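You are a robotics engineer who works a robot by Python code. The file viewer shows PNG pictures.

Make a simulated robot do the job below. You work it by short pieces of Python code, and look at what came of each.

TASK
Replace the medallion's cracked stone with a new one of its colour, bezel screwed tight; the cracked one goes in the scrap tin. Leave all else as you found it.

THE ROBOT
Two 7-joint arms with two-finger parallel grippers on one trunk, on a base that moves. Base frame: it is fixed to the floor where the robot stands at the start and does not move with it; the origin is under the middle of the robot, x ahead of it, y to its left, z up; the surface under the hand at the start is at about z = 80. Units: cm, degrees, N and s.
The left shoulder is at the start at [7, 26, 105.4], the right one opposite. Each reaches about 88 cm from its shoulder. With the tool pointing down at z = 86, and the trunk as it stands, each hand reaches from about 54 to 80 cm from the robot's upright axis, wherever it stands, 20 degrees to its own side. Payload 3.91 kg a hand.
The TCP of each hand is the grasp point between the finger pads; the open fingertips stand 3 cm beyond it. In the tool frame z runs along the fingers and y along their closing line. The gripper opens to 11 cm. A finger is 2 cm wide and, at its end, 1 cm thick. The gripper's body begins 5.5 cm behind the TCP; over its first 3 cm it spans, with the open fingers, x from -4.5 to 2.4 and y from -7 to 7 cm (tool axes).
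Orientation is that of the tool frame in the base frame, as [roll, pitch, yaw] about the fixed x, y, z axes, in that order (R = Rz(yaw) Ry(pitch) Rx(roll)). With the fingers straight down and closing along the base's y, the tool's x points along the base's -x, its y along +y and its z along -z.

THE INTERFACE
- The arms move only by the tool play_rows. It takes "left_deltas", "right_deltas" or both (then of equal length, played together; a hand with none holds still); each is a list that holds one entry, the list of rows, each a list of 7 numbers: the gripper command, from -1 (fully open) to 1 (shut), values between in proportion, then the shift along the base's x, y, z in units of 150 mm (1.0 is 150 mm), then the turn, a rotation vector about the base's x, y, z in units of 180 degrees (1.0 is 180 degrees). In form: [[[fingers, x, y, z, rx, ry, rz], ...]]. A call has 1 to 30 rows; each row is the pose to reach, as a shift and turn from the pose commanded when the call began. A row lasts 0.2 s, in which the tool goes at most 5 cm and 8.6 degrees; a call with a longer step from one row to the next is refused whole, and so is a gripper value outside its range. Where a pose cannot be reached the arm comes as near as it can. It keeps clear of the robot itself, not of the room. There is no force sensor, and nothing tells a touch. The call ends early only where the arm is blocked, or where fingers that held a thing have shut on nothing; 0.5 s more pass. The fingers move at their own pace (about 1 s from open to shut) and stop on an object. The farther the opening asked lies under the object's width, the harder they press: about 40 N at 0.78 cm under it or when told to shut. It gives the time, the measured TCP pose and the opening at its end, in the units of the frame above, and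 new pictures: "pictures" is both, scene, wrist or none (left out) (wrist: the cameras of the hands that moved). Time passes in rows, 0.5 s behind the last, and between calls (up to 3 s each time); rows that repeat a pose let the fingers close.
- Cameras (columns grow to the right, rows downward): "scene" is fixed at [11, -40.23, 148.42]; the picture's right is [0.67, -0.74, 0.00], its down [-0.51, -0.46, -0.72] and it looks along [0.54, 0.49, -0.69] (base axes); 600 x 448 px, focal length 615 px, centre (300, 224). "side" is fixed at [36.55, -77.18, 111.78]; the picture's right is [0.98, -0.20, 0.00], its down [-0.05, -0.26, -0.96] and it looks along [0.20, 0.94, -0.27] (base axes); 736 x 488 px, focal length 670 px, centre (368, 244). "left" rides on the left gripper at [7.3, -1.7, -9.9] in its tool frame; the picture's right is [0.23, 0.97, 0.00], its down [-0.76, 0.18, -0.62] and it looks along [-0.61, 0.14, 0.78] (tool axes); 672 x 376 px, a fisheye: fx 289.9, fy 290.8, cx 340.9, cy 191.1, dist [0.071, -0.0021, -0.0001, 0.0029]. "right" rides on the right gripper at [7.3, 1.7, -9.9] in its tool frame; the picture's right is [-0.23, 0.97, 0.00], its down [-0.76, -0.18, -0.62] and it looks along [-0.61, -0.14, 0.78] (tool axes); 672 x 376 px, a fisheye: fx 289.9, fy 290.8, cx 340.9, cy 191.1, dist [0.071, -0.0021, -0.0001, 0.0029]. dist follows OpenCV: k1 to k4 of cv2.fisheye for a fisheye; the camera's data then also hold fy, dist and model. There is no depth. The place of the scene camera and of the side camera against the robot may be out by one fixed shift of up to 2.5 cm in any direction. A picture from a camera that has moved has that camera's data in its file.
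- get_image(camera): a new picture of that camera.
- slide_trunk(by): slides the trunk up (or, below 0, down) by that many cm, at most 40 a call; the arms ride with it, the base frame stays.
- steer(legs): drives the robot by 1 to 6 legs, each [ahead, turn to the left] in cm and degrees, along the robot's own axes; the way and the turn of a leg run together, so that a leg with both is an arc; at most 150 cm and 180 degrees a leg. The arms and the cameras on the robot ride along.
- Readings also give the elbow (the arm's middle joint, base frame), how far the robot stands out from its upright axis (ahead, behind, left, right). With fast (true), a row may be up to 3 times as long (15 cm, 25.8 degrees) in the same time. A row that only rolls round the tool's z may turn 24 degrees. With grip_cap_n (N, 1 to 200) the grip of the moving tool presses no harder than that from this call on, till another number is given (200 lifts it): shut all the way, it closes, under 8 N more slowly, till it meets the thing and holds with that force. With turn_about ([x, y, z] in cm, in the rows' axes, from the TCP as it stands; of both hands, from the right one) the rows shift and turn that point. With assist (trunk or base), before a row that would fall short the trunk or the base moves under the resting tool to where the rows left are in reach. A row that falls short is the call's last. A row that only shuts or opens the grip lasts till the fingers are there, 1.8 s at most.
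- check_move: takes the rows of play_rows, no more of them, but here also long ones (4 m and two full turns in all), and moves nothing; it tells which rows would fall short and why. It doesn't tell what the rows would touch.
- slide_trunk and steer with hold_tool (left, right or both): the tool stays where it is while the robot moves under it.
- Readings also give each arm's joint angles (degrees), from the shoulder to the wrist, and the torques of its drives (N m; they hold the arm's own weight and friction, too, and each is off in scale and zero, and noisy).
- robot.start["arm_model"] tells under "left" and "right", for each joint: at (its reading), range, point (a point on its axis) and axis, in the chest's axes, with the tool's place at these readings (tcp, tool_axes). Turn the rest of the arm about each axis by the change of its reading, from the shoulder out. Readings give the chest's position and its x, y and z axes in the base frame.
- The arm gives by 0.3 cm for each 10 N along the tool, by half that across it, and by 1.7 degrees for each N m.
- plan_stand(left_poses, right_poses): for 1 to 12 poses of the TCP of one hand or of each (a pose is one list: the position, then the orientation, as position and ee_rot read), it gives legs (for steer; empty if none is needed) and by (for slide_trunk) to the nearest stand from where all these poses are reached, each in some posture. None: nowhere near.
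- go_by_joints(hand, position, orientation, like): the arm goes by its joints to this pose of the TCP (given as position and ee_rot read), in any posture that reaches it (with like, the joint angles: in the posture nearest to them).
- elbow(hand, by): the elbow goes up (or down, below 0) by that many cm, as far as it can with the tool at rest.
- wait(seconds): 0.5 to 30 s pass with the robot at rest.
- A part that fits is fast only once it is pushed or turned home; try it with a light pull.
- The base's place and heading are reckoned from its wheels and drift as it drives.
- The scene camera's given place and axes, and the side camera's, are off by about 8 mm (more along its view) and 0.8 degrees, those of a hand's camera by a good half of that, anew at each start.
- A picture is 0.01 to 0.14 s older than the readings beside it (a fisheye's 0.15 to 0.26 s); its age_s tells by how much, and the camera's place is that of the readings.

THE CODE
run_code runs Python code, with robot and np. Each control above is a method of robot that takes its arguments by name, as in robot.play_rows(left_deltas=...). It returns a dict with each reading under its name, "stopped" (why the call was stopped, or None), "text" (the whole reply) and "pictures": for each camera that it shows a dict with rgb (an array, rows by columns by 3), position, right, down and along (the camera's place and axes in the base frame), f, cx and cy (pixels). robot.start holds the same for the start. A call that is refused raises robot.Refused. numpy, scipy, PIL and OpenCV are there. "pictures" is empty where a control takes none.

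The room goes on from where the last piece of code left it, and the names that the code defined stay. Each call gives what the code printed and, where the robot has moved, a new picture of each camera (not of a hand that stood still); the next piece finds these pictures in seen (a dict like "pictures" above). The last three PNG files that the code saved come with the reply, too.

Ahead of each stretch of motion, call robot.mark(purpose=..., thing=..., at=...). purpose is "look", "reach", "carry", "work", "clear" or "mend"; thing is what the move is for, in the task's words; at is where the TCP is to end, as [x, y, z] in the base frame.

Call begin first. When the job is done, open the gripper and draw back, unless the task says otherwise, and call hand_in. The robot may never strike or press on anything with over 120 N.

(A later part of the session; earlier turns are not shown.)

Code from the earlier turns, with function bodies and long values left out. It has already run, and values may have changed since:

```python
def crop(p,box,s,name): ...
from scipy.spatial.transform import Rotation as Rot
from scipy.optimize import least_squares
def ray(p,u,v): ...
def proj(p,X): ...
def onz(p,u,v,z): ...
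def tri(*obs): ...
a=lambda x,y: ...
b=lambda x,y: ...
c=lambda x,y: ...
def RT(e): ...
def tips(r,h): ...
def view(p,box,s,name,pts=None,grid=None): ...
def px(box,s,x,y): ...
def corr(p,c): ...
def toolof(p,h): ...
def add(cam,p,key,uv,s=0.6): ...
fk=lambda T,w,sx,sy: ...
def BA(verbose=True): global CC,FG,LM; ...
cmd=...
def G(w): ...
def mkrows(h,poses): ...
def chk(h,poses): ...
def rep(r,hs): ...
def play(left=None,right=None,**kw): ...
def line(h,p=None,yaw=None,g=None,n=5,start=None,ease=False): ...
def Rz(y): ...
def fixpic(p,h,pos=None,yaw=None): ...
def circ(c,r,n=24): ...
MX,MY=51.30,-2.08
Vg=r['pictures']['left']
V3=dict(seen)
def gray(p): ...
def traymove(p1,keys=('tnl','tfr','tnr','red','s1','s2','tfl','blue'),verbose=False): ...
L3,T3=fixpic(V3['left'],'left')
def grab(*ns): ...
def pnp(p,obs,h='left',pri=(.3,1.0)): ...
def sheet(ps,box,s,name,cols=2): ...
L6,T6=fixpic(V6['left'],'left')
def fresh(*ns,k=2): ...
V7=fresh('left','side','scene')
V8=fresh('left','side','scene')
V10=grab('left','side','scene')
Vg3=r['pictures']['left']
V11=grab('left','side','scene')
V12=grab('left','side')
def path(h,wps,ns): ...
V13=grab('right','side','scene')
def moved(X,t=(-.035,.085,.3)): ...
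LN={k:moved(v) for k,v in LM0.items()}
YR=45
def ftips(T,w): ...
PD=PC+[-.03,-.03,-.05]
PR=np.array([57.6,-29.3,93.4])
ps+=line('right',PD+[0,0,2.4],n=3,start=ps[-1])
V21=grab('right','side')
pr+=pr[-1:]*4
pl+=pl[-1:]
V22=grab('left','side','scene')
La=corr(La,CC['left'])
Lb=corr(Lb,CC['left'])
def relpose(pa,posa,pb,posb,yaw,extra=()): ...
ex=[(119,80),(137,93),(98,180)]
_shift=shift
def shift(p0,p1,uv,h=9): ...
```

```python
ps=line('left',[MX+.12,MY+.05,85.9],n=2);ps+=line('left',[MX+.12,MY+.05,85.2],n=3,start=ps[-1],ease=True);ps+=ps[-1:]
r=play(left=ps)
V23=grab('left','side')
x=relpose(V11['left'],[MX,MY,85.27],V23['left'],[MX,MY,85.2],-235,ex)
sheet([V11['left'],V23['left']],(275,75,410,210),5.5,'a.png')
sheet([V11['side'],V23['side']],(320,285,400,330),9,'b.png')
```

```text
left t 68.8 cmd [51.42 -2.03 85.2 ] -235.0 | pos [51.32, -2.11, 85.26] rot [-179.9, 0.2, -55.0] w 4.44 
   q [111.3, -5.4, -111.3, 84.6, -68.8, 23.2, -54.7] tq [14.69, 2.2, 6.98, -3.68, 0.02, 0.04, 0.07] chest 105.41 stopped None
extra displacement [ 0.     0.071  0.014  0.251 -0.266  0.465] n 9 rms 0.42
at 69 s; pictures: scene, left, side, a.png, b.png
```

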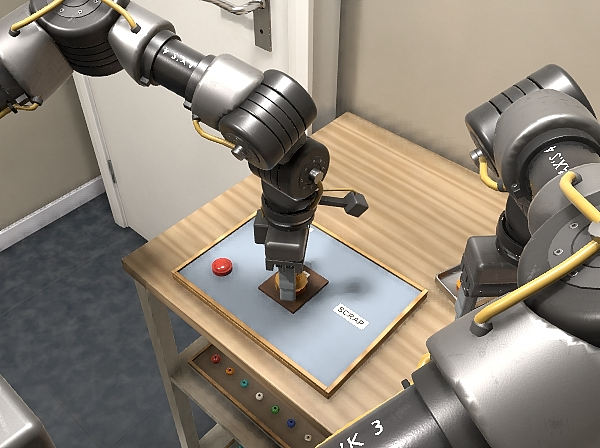

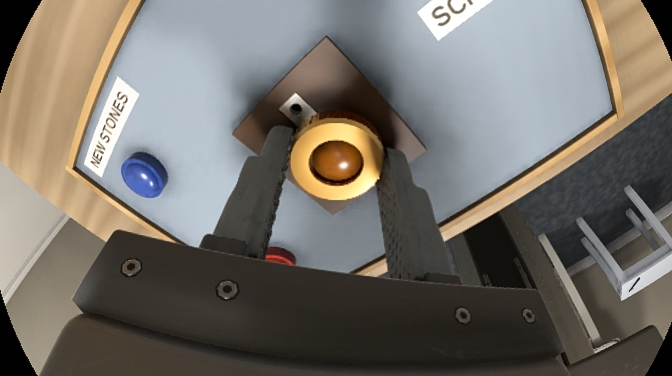

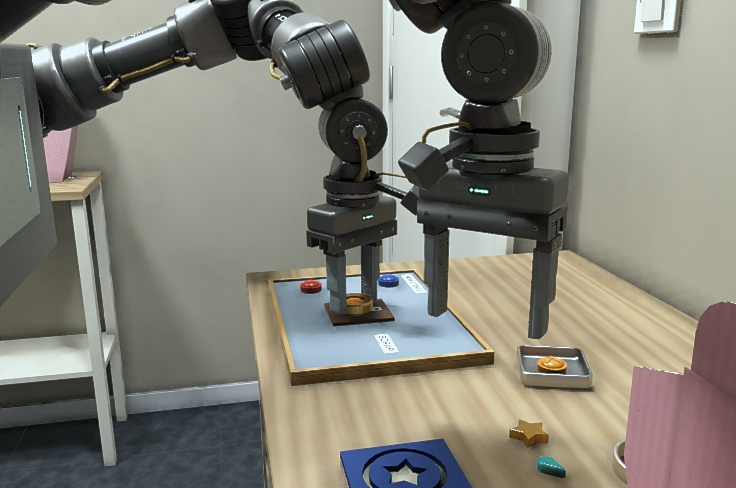

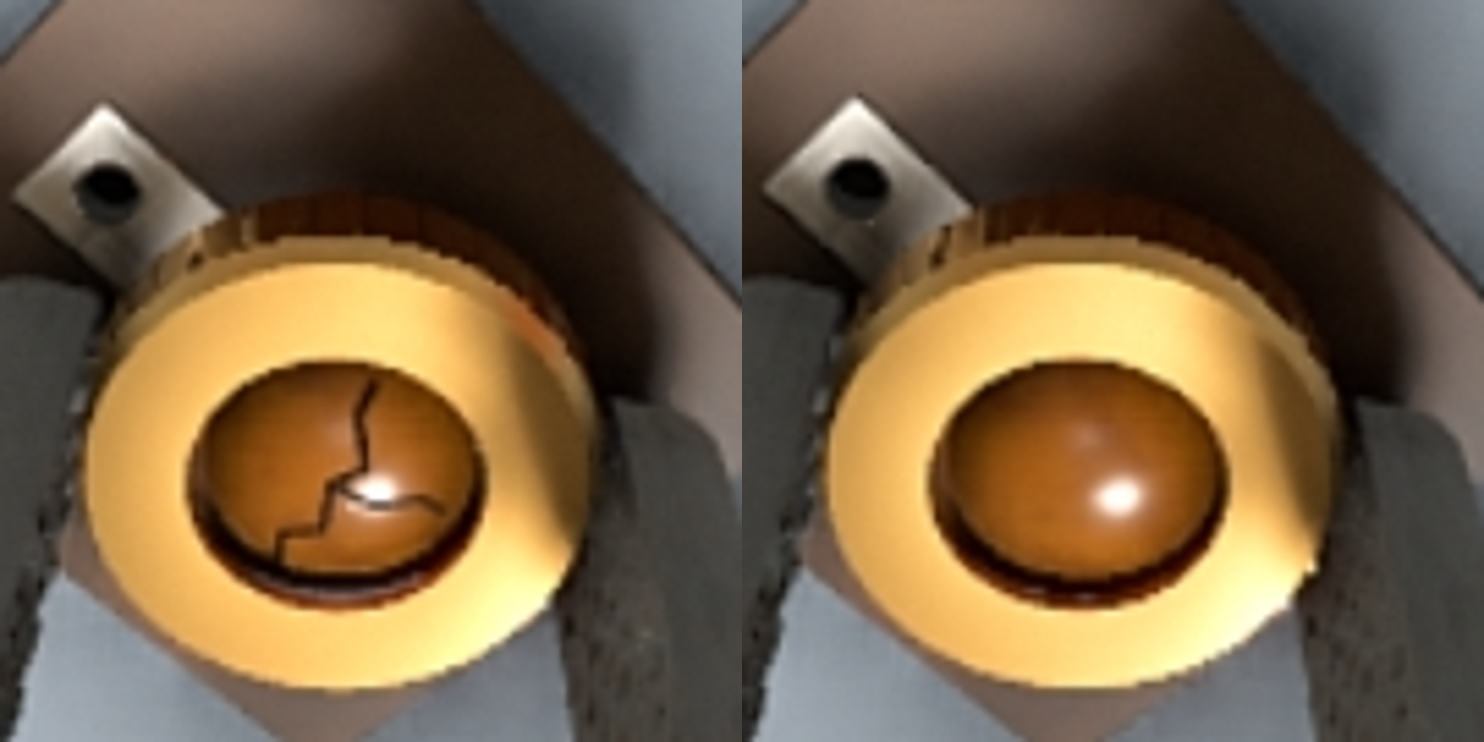

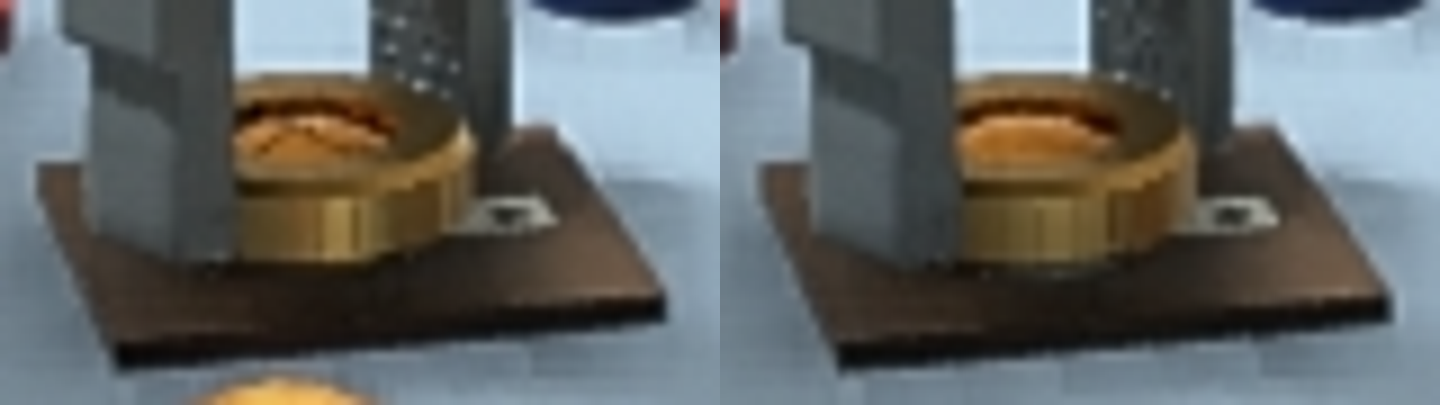

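```python
traymove(seen['scene'])
NX,NY=MX+.08,MY+.02
robot.mark(purpose='work',thing='bezel',at=[NX,NY,84.87])
ps=line('left',[NX,NY,84.92],n=2)
ps+=line('left',[NX,NY,84.87],-352,n=8,start=ps[-1]);ps+=line('left',None,-355,n=1,start=ps[-1])
r=play(left=ps)
V24=grab('left','side','scene');traymove(V24['scene'])
sheet([Vg,Vg3,V24['left']],(285,105,390,210),5,'a.png',cols=3)
sheet([V3['side'],V24['side']],(320,285,400,330),9,'b.png')
```

```text
tray shift [0.002 0.05 ] turn 0.32 n 5
left t 71.5 cmd [51.38 -2.06 84.87] -355.0 | pos [51.44, -2.03, 84.94] rot [-179.9, 0.2, -175.2] w 4.44 
   q [121.9, -10.4, -130.1, 89.1, -43.8, 31.9, -163.6] tq [14.25, 3.22, 5.21, -3.47, 0.3, 0.14, 0.02] chest 105.39 stopped None
tray shift [0.029 0.057] turn 0.28 n 5
at 71 s; pictures: scene, left, side, a.png, b.png
```

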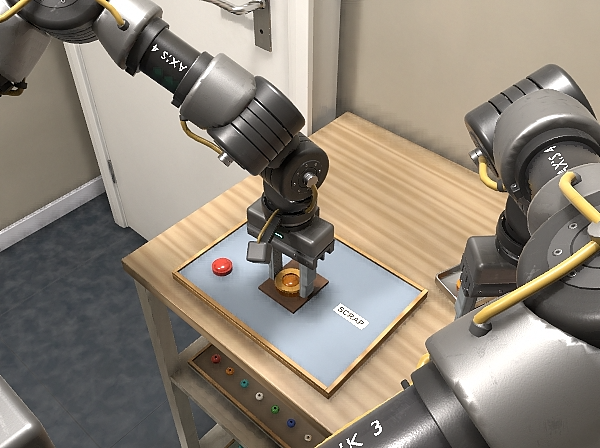

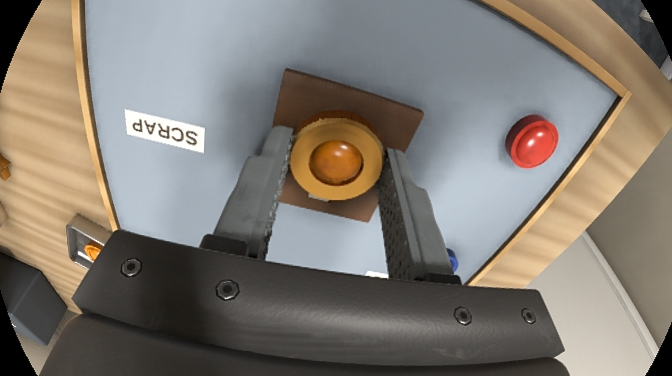

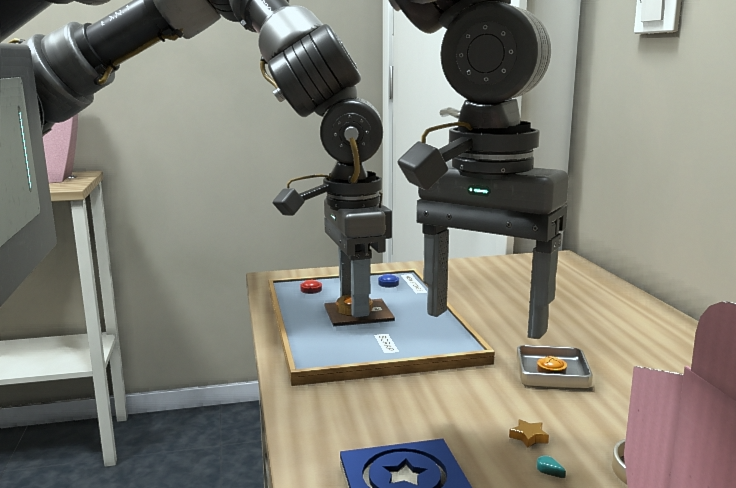

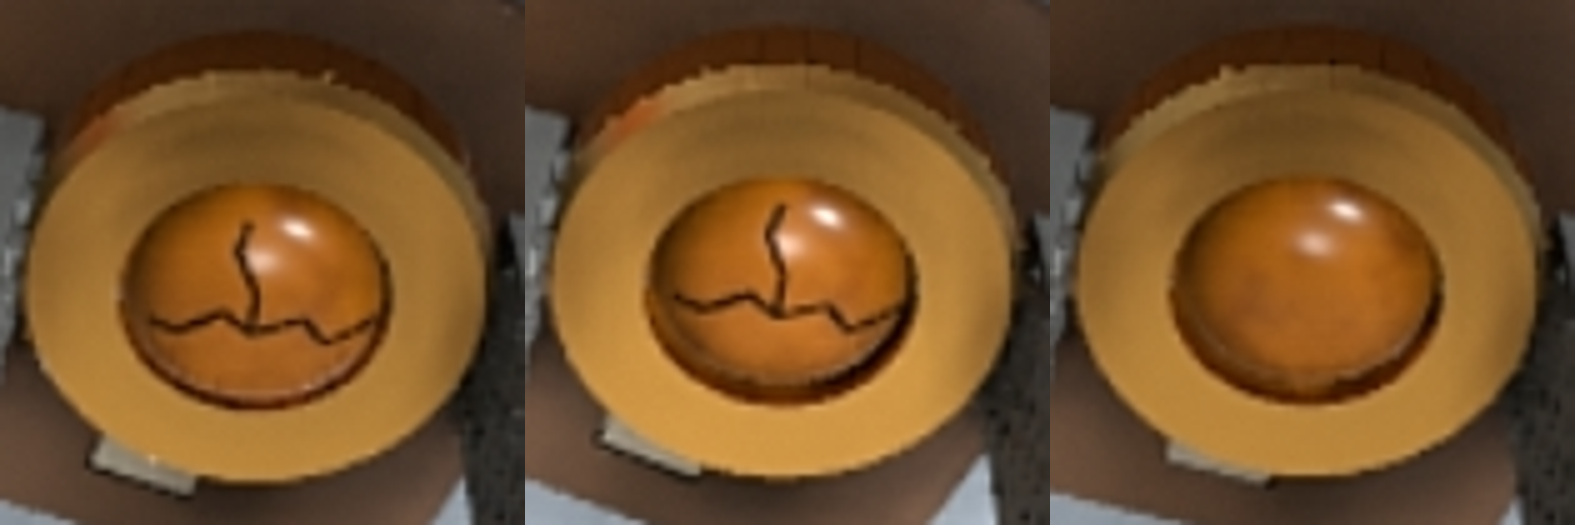

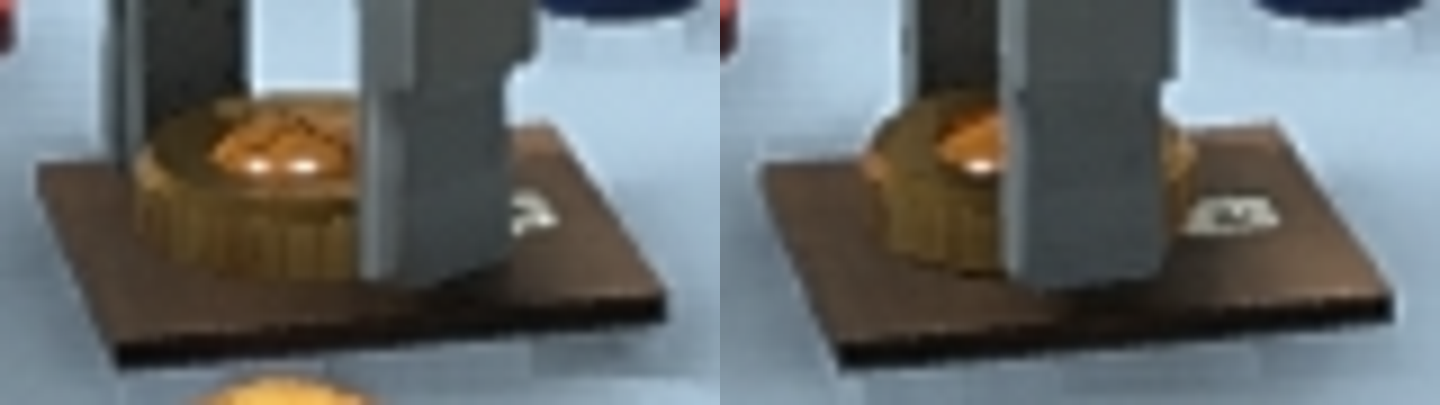

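```python
def regrip(z,y1=-12):
    p0=cmd['left']['p'];y0=cmd['left']['yaw'];pG=np.array([NX,NY,z])
    ps=line('left',p0+[0,0,.08],n=1);ps+=[(ps[-1][0],y0,G(5.6))]
    ps+=line('left',pG+[0,0,.05],y0+15,n=1,start=ps[-1])
    ps+=line('left',pG,y1,n=int(np.ceil(abs(y1-y0-15)/22.5)),start=ps[-1])
    ps+=[(pG,y1,G(5.6)),(pG,y1,1.)]
    return play(left=ps,pictures='wrist')
robot.mark(purpose='work',thing='bezel',at=[NX,NY,84.82])
r=regrip(85.02);Va=r['pictures']['left']
ps=line('left',[NX,NY,84.95],-22,n=1);ps+=line('left',[NX,NY,84.82],-352,n=17,start=ps[-1]);ps+=line('left',None,-355,n=1,start=ps[-1])
r=play(left=ps)
V25=grab('left','side','scene');traymove(V25['scene'])
sheet([Vg,V24['left'],V25['left'],L6,V10['left'],Va],(285,105,390,210),5,'a.png',cols=3)
sheet([V24['side'],V25['side']],(320,285,400,330),9,'b.png')
```

```text
left t 76.8 cmd [51.38 -2.06 85.02] -12.0 | pos [51.31, -2.12, 85.06] rot [180.0, -0.1, 168.1] w 4.44 
   q [108.4, -4.8, -107.2, 83.4, -73.6, 20.4, 166.4] tq [15.49, 1.62, 7.87, -2.3, 0.13, -0.08, 0.06] chest 105.46 stopped None
left t 80.9 cmd [51.38 -2.06 84.82] -355.0 | pos [51.26, -2.06, 84.88] rot [179.9, 0.1, -175.0] w 4.44 
   q [122.1, -10.7, -130.5, 89.1, -43.3, 32.1, -163.2] tq [14.07, 3.1, 4.99, -4.03, 0.11, -0.21, -0.04] chest 105.29 stopped None
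tray shift [0.023 0.054] turn 0.32 n 6
at 81 s; pictures: scene, side, a.png, b.png
```

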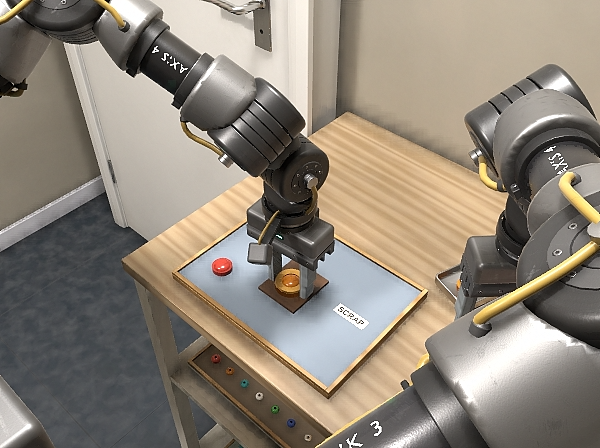

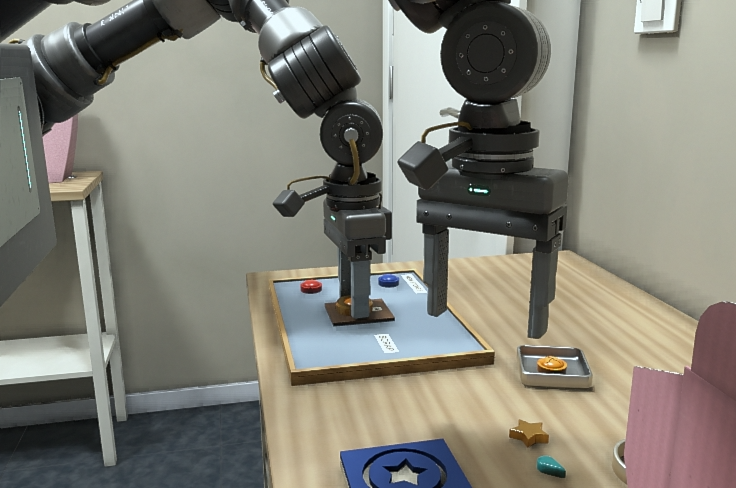

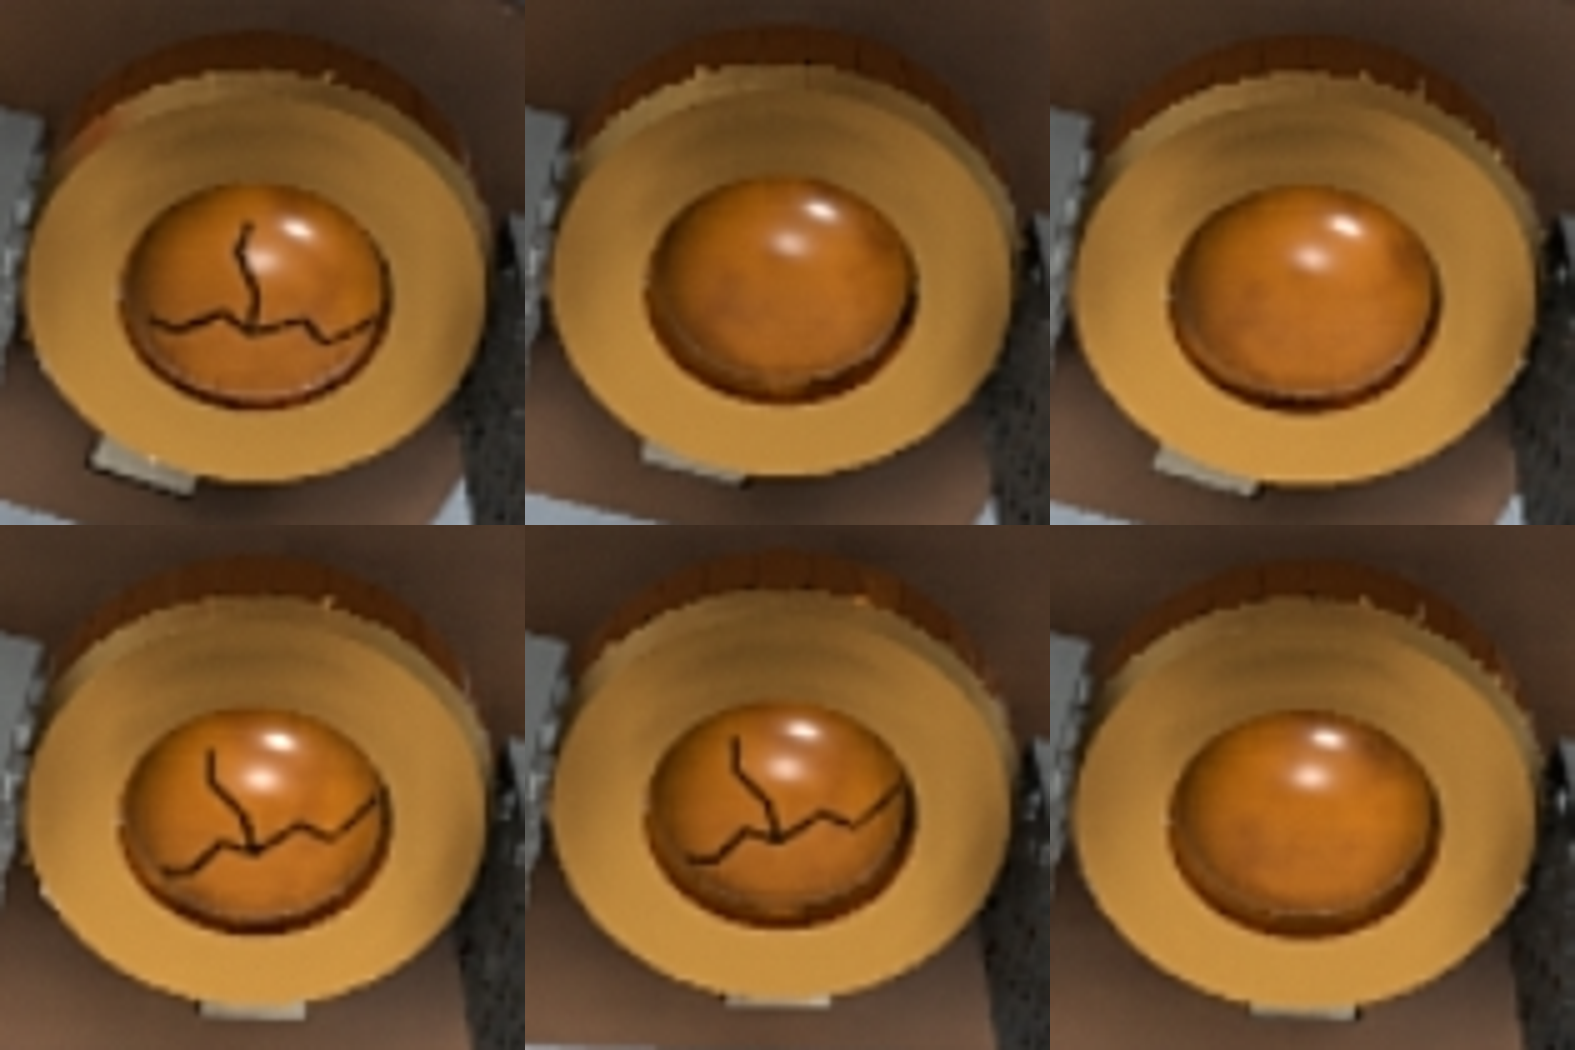

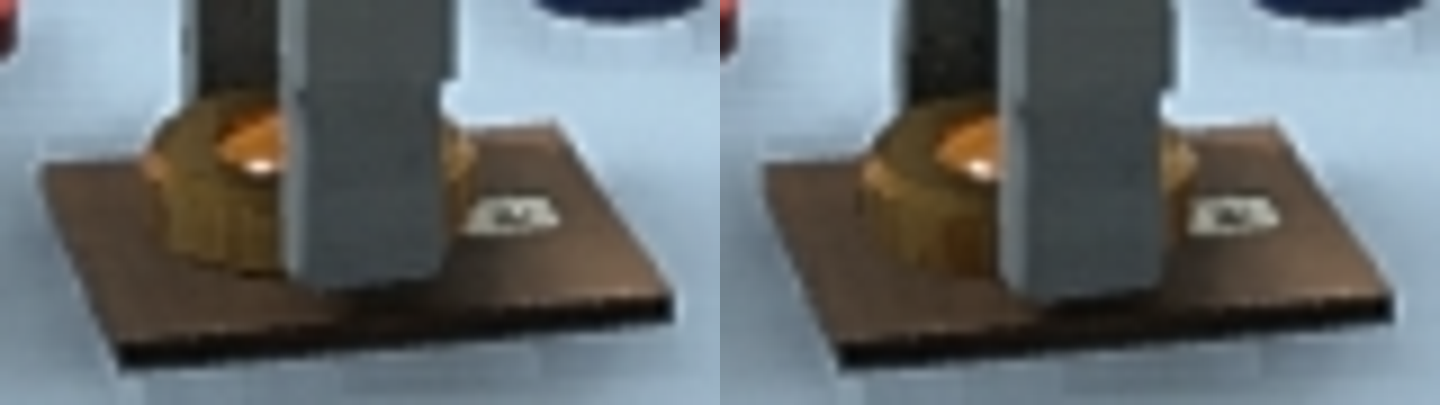

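```python
robot.mark(purpose='work',thing='bezel',at=[NX,NY,84.8])
p0=cmd['left']['p'];y0=cmd['left']['yaw'];pG=np.array([NX,NY,85.0]);y1=-10
ps=line('left',p0+[0,0,.08],n=1);ps+=[(ps[-1][0],y0,G(5.6))]
ps+=line('left',pG+[0,0,.05],y0+15,n=1,start=ps[-1]);ps+=line('left',pG,y1,n=15,start=ps[-1])
r=play(left=ps)
r=play(left=[(pG,y1,1.)],grip_cap_n=8,pictures='wrist');Vb=r['pictures']['left']
if r['left_width']>4.62: r=play(left=[(pG,y1,1.)]*2)
ps=line('left',[NX,NY,84.93],-20,n=1);ps+=line('left',[NX,NY,84.82],-212,n=11,start=ps[-1]);ps+=line('left',None,-217,n=1,start=ps[-1])
r=play(left=ps)
V26=grab('left','side','scene');tm=traymove(V26['scene'])
sheet([Vb,V26['left'],V7['left']],(285,105,390,210),5,'a.png',cols=3)
```

```text
left t 85.1 cmd [51.38 -2.06 85.  ] -10.0 | pos [51.36, -2.04, 84.96] rot [179.8, -0.1, 170.3] w 5.67 
   q [107.8, -4.7, -106.3, 83.2, -74.5, 19.8, 168.1] tq [15.47, 2.51, 7.98, -2.31, -0.01, 0.17, -0.05] chest 105.46 stopped None
left t 86.3 cmd [51.38 -2.06 85.  ] -10.0 | pos [51.33, -1.99, 84.98] rot [179.9, -0.1, 170.2] w 4.48 
   q [107.8, -4.6, -106.3, 83.3, -74.5, 19.7, 168.1] tq [15.27, 1.93, 7.47, -2.1, -0.12, 0.2, 0.09] chest 105.46 stopped None
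left t 89.3 cmd [51.38 -2.06 84.82] -217.0 | pos [51.38, -2.04, 84.84] rot [179.9, 0.3, -37.3] w 4.48 
   q [118.4, -8.6, -124.4, 87.5, -52.0, 29.9, -29.7] tq [14.16, 2.82, 6.35, -4.06, 0.15, 0.06, 0.01] chest 105.44 stopped None
tray shift [0.033 0.054] turn 0.29 n 5
at 89 s; pictures: scene, left, side, a.png
```

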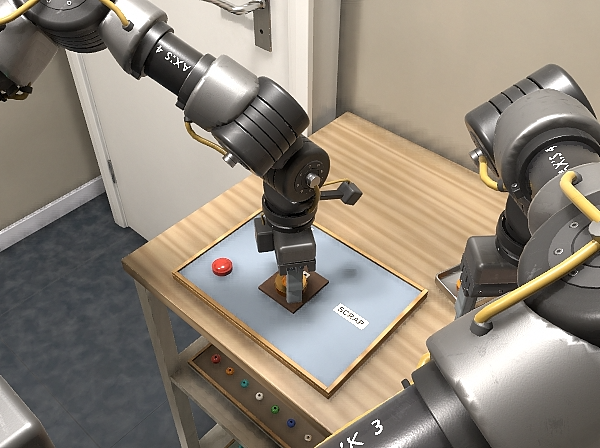

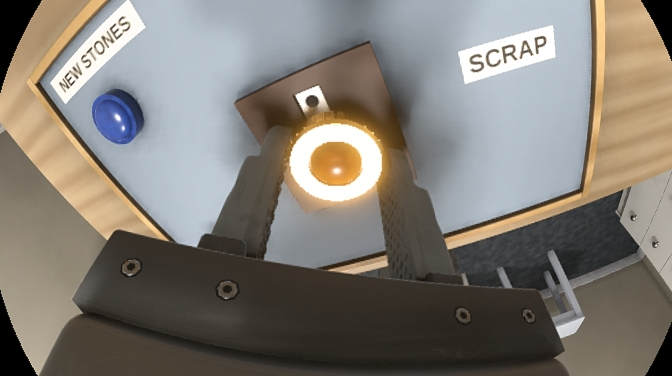

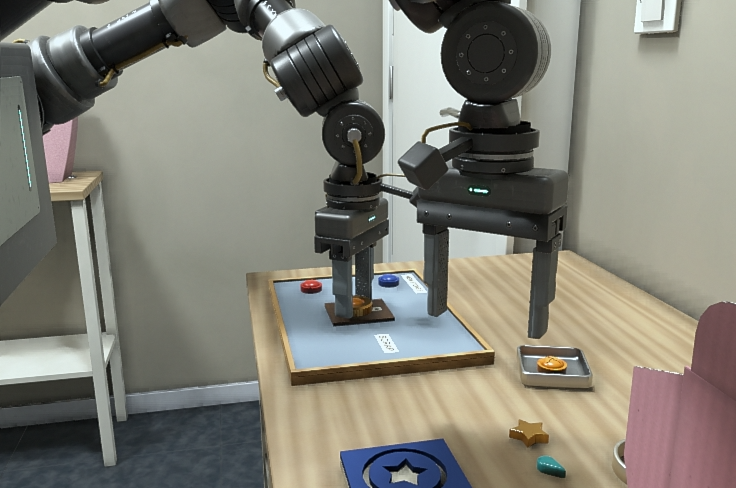

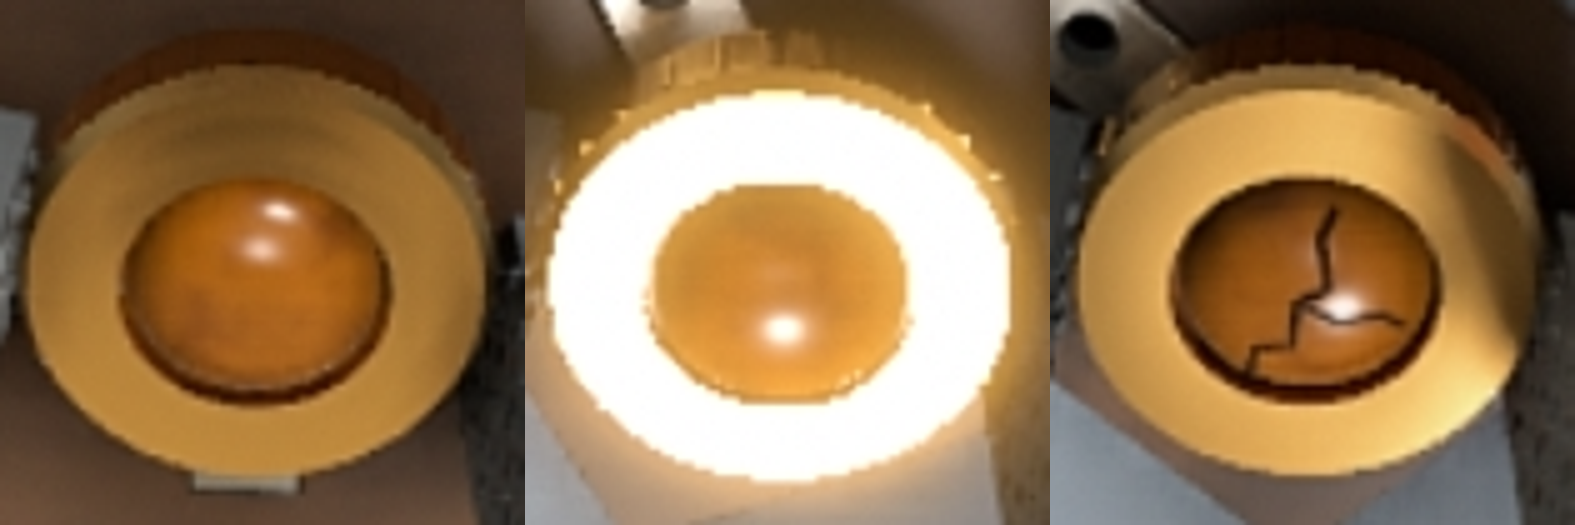

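```python
for y in(-240,-262,-284,-304,-320,-332):
    r=play(left=line('left',[NX,NY,84.82+(y+217)*.00035],y,n=2))
    Vs=grab('scene');tm=traymove(Vs['scene'])
    if r['left_joint torques'][6]<-.12 or np.degrees(tm[2])<0.0 or r['stopped']: break
V27=grab('left','side','scene')
sheet([Vg,L3,V27['left']],(285,105,390,210),5,'a.png',cols=3)
sheet([V3['side'],V27['side']],(320,285,400,330),9,'b.png')
```

```text
left t 90.0 cmd [51.38 -2.06 84.81] -240.0 | pos [51.38, -2.04, 84.82] rot [179.9, 0.1, -60.3] w 4.48 
   q [119.2, -8.8, -125.5, 88.1, -50.4, 30.1, -51.8] tq [13.85, 3.5, 5.48, -3.26, 0.08, -0.1, 0.03] chest 105.23 stopped None
tray shift [0.033 0.055] turn 0.29 n 5
left t 90.8 cmd [51.38 -2.06 84.8 ] -262.0 | pos [51.38, -2.04, 84.81] rot [179.8, 0.1, -82.2] w 4.48 
   q [119.4, -9.1, -126.0, 88.1, -49.7, 30.3, -73.5] tq [14.26, 3.02, 5.7, -3.65, 0.43, 0.21, 0.03] chest 105.54 stopped None
tray shift [0.025 0.058] turn 0.27 n 4
left t 91.6 cmd [51.38 -2.06 84.8 ] -284.0 | pos [51.31, -2.18, 84.84] rot [179.8, 0.0, -104.1] w 4.49 
   q [119.5, -9.3, -126.6, 88.0, -49.1, 30.7, -95.1] tq [14.73, 4.26, 5.35, -4.61, -0.19, -0.35, 0.03] chest 105.52 stopped None
tray shift [0.055 0.061] turn 0.28 n 4
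left t 92.4 cmd [51.38 -2.06 84.79] -304.0 | pos [51.33, -2.13, 84.84] rot [179.8, 0.1, -123.8] w 4.55 
   q [119.9, -9.6, -127.3, 88.2, -48.1, 30.9, -114.4] tq [14.64, 2.96, 6.27, -3.73, 0.38, 0.23, -0.09] chest 105.58 stopped None
tray shift [0.084 0.063] turn 0.17 n 5
left t 93.1 cmd [51.38 -2.06 84.78] -320.0 | pos [51.31, -2.08, 84.81] rot [179.8, 0.0, -139.7] w 4.52 
   q [119.3, -9.3, -126.1, 88.0, -49.7, 30.3, -131.0] tq [15.39, 4.2, 6.23, -4.05, 0.22, -0.25, -0.12] chest 105.57 stopped None
tray shift [0.084 0.05 ] turn 0.15 n 5
left t 94.1 cmd [51.38 -2.06 84.78] -332.0 | pos [51.29, -2.05, 84.78] rot [179.8, 0.0, -151.9] w 4.51 
   q [120.4, -9.8, -128.0, 88.5, -47.0, 31.1, -141.9] tq [14.64, 4.67, 5.02, -5.19, -0.08, -0.18, 0.06] chest 105.57 stopped None
tray shift [0.081 0.054] turn 0.13 n 4
at 94 s; pictures: scene, left, side, a.png, b.png
```

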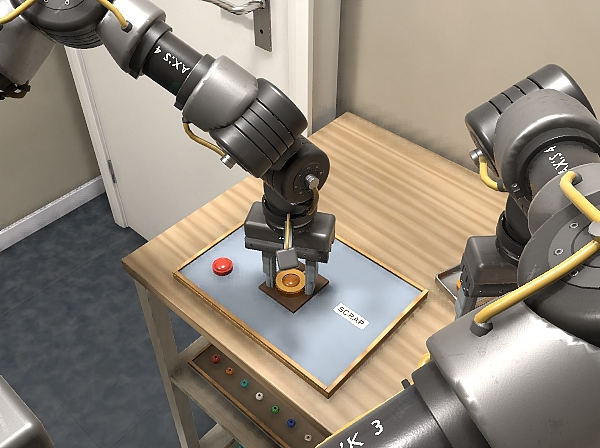

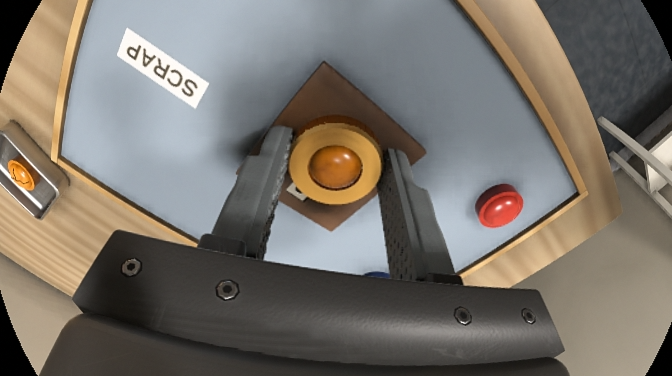

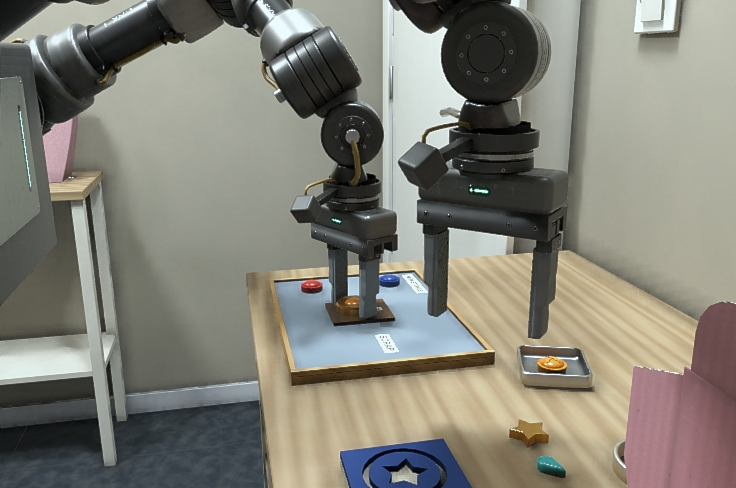

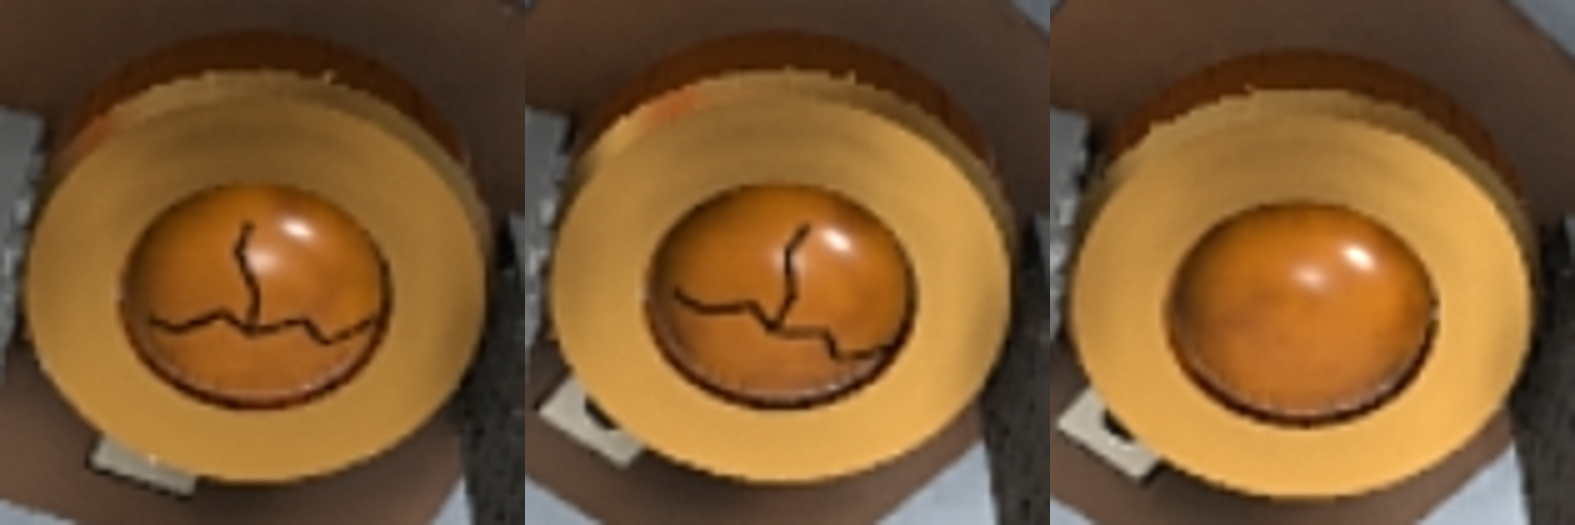

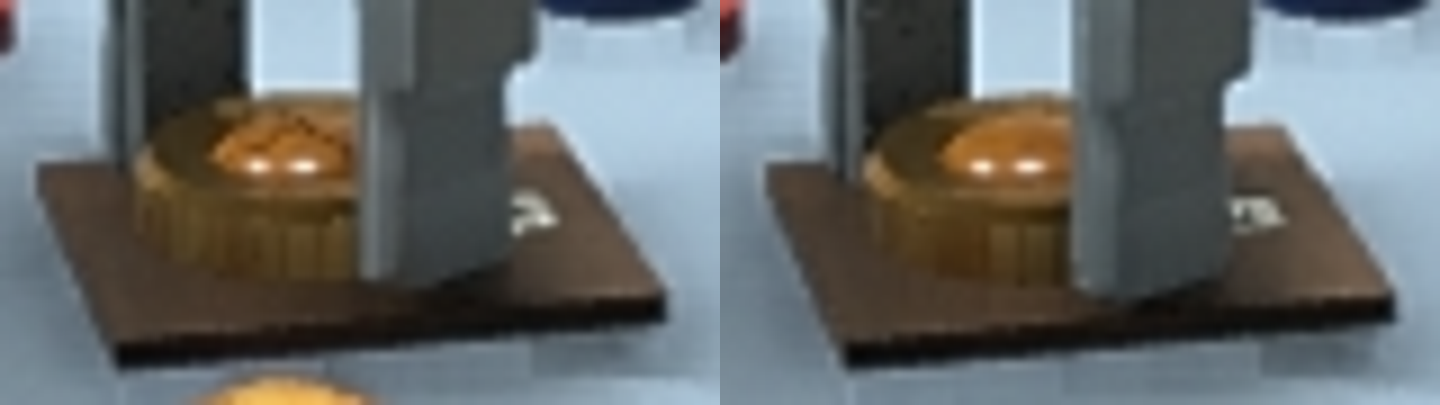

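```python
robot.mark(purpose='work',thing='bezel',at=[NX,NY,84.72])
c_=cmd['left']
r=play(left=[(c_['p'],c_['yaw'],1.)],grip_cap_n=40)
t0=np.degrees(traymove(grab('scene')['scene'])[2])
Vt=[]
for y in(-336,-340,-345,-350,-356):
    r=play(left=line('left',[NX,NY,84.72],y,n=2))
    Vs=grab('scene','left','side');Vt.append(Vs);tm=traymove(Vs['scene'])
    if r['left_joint torques'][6]<-.7 or np.degrees(tm[2])<t0-1.0 or r['stopped']: break
sheet([L3,V27['left'],Vs['left']],(285,105,390,210),5,'a.png',cols=3)
sheet([V3['side'],Vs['side']],(320,285,400,330),9,'b.png')
```

```text
left t 94.7 cmd [51.38 -2.06 84.78] -332.0 | pos [51.3, -2.06, 84.78] rot [179.8, 0.0, -151.8] w 4.42 
   q [120.4, -9.9, -128.0, 88.5, -47.0, 31.2, -141.8] tq [14.4, 3.29, 6.0, -4.25, -0.01, -0.05, 0.17] chest 105.57 stopped None
tray shift [0.081 0.054] turn 0.14 n 4
left t 95.4 cmd [51.38 -2.06 84.72] -336.0 | pos [51.33, -2.14, 84.91] rot [179.7, -0.4, -155.3] w 4.42 
   q [120.6, -9.9, -128.6, 88.5, -46.2, 31.5, -145.0] tq [14.83, 4.01, 5.14, -4.43, -0.2, -0.34, -0.11] chest 105.57 stopped None
tray shift [0.096 0.067] turn 0.08 n 4
left t 96.1 cmd [51.38 -2.06 84.72] -340.0 | pos [51.43, -2.14, 84.84] rot [179.9, 0.0, -159.8] w 4.39 
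   q [121.1, -10.3, -129.3, 88.7, -45.2, 31.5, -148.9] tq [14.87, 3.51, 5.79, -3.73, -0.02, 0.01, -0.07] chest 105.57 stopped None
tray shift [0.177 0.057] turn -0.25 n 4
left t 96.8 cmd [51.38 -2.06 84.72] -345.0 | pos [51.43, -2.13, 84.84] rot [179.9, 0.0, -164.2] w 4.39 
   q [121.5, -10.5, -130.0, 88.8, -44.2, 31.7, -153.0] tq [14.67, 3.33, 5.81, -4.13, 0.39, 0.01, -0.15] chest 105.57 stopped None
tray shift [0.176 0.057] turn -0.24 n 4
left t 97.4 cmd [51.38 -2.06 84.72] -350.0 | pos [51.46, -2.11, 84.84] rot [179.8, 0.0, -169.2] w 4.39 
   q [121.8, -10.8, -130.8, 88.9, -43.1, 32.0, -157.4] tq [14.04, 3.09, 5.0, -3.88, 0.33, 0.11, -0.28] chest 105.58 stopped None
tray shift [0.176 0.053] turn -0.25 n 5
left t 98.2 cmd [51.38 -2.06 84.72] -356.0 | pos [51.41, -2.13, 84.83] rot [179.9, 0.1, -175.3] w 4.37 
   q [122.5, -11.2, -131.7, 89.3, -41.7, 32.2, -162.7] tq [14.47, 3.39, 5.5, -3.58, 0.69, 0.08, -0.32] chest 105.57 stopped None
tray shift [0.168 0.041] turn -0.4 n 6
at 98 s; pictures: scene, left, side, a.png, b.png
```

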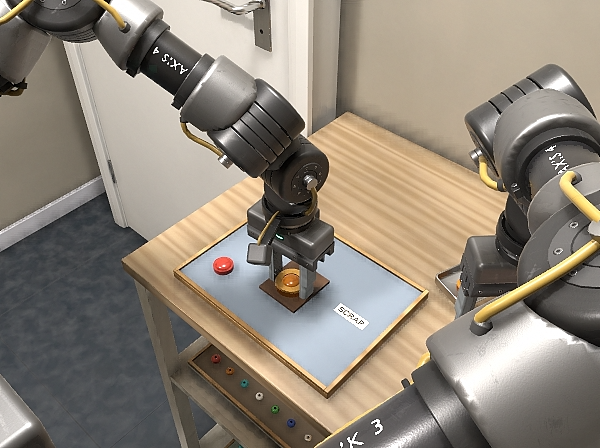

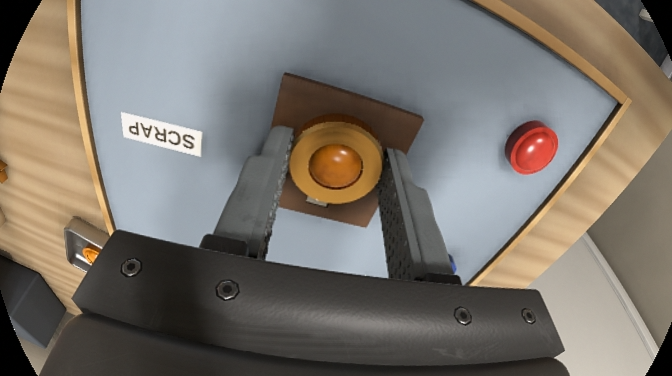

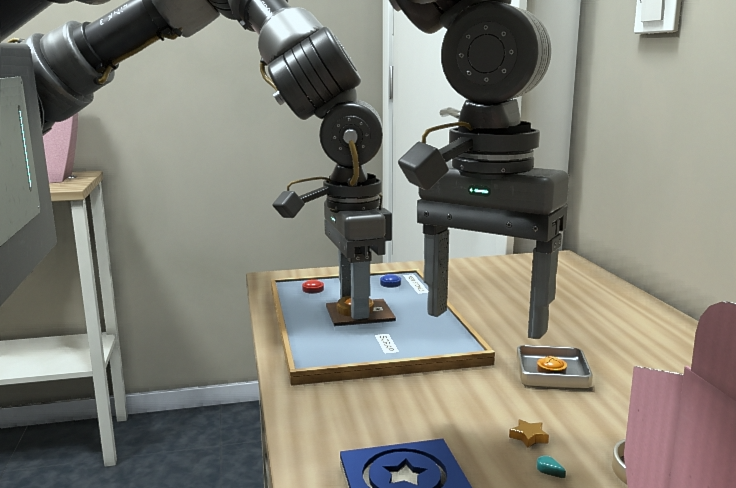

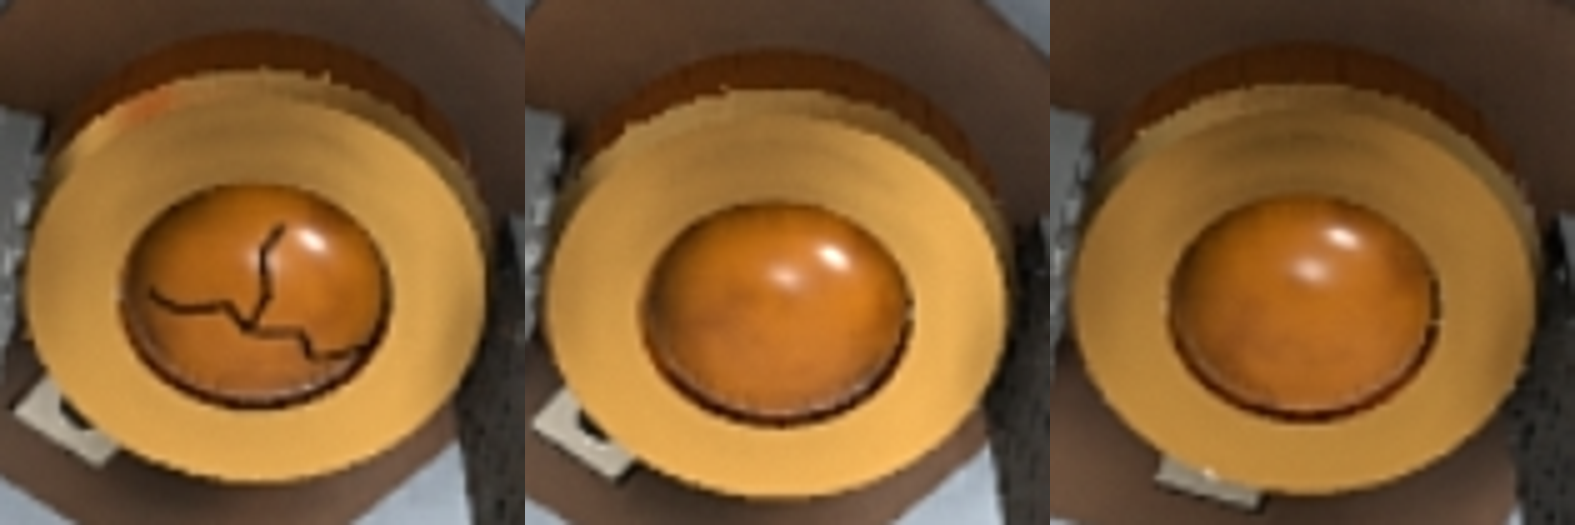

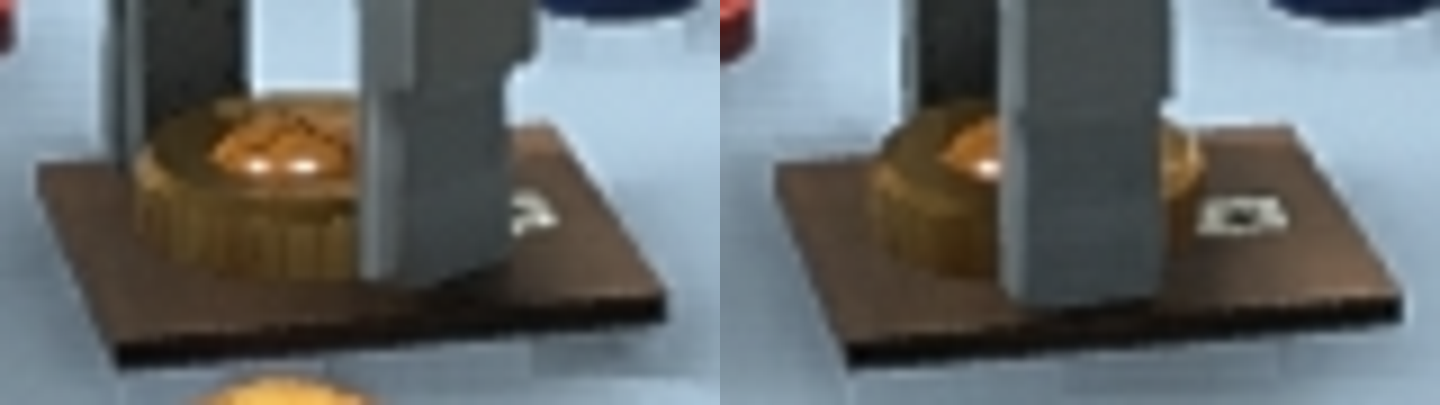

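```python
t0=-0.4
for y in(-360,-364):
    r=play(left=line('left',[NX,NY,84.72],y,n=2))
    Vs=grab('scene','left','side');Vt.append(Vs);tm=traymove(Vs['scene'])
    if r['left_joint torques'][6]<-.7 or np.degrees(tm[2])<t0-1.5 or r['stopped']: break
sheet([v['left'] for v in Vt[-4:]],(285,105,390,210),6,'a.png',cols=2)
sheet([V3['side'],Vs['side']],(320,285,400,330),9,'b.png')
```

```text
left t 99.0 cmd [51.38 -2.06 84.72] -360.0 | pos [51.43, -2.12, 84.83] rot [180.0, 0.1, -179.0] w 4.37 
   q [122.7, -11.4, -132.4, 89.3, -40.8, 32.5, -166.0] tq [14.6, 2.64, 5.23, -3.55, 0.42, 0.12, -0.43] chest 105.57 stopped None
tray shift [0.167 0.036] turn -0.43 n 6
left t 99.7 cmd [51.38 -2.06 84.72] -364.0 | pos [51.38, -2.18, 84.84] rot [179.7, 0.0, 177.1] w 4.37 
   q [123.1, -11.8, -133.0, 89.4, -39.9, 32.7, -169.5] tq [14.65, 3.25, 5.08, -4.2, 0.55, -0.33, -0.45] chest 105.57 stopped None
tray shift [ 0.111 -0.026] turn -1.7 n 6
at 100 s; pictures: scene, left, side, a.png, b.png
```

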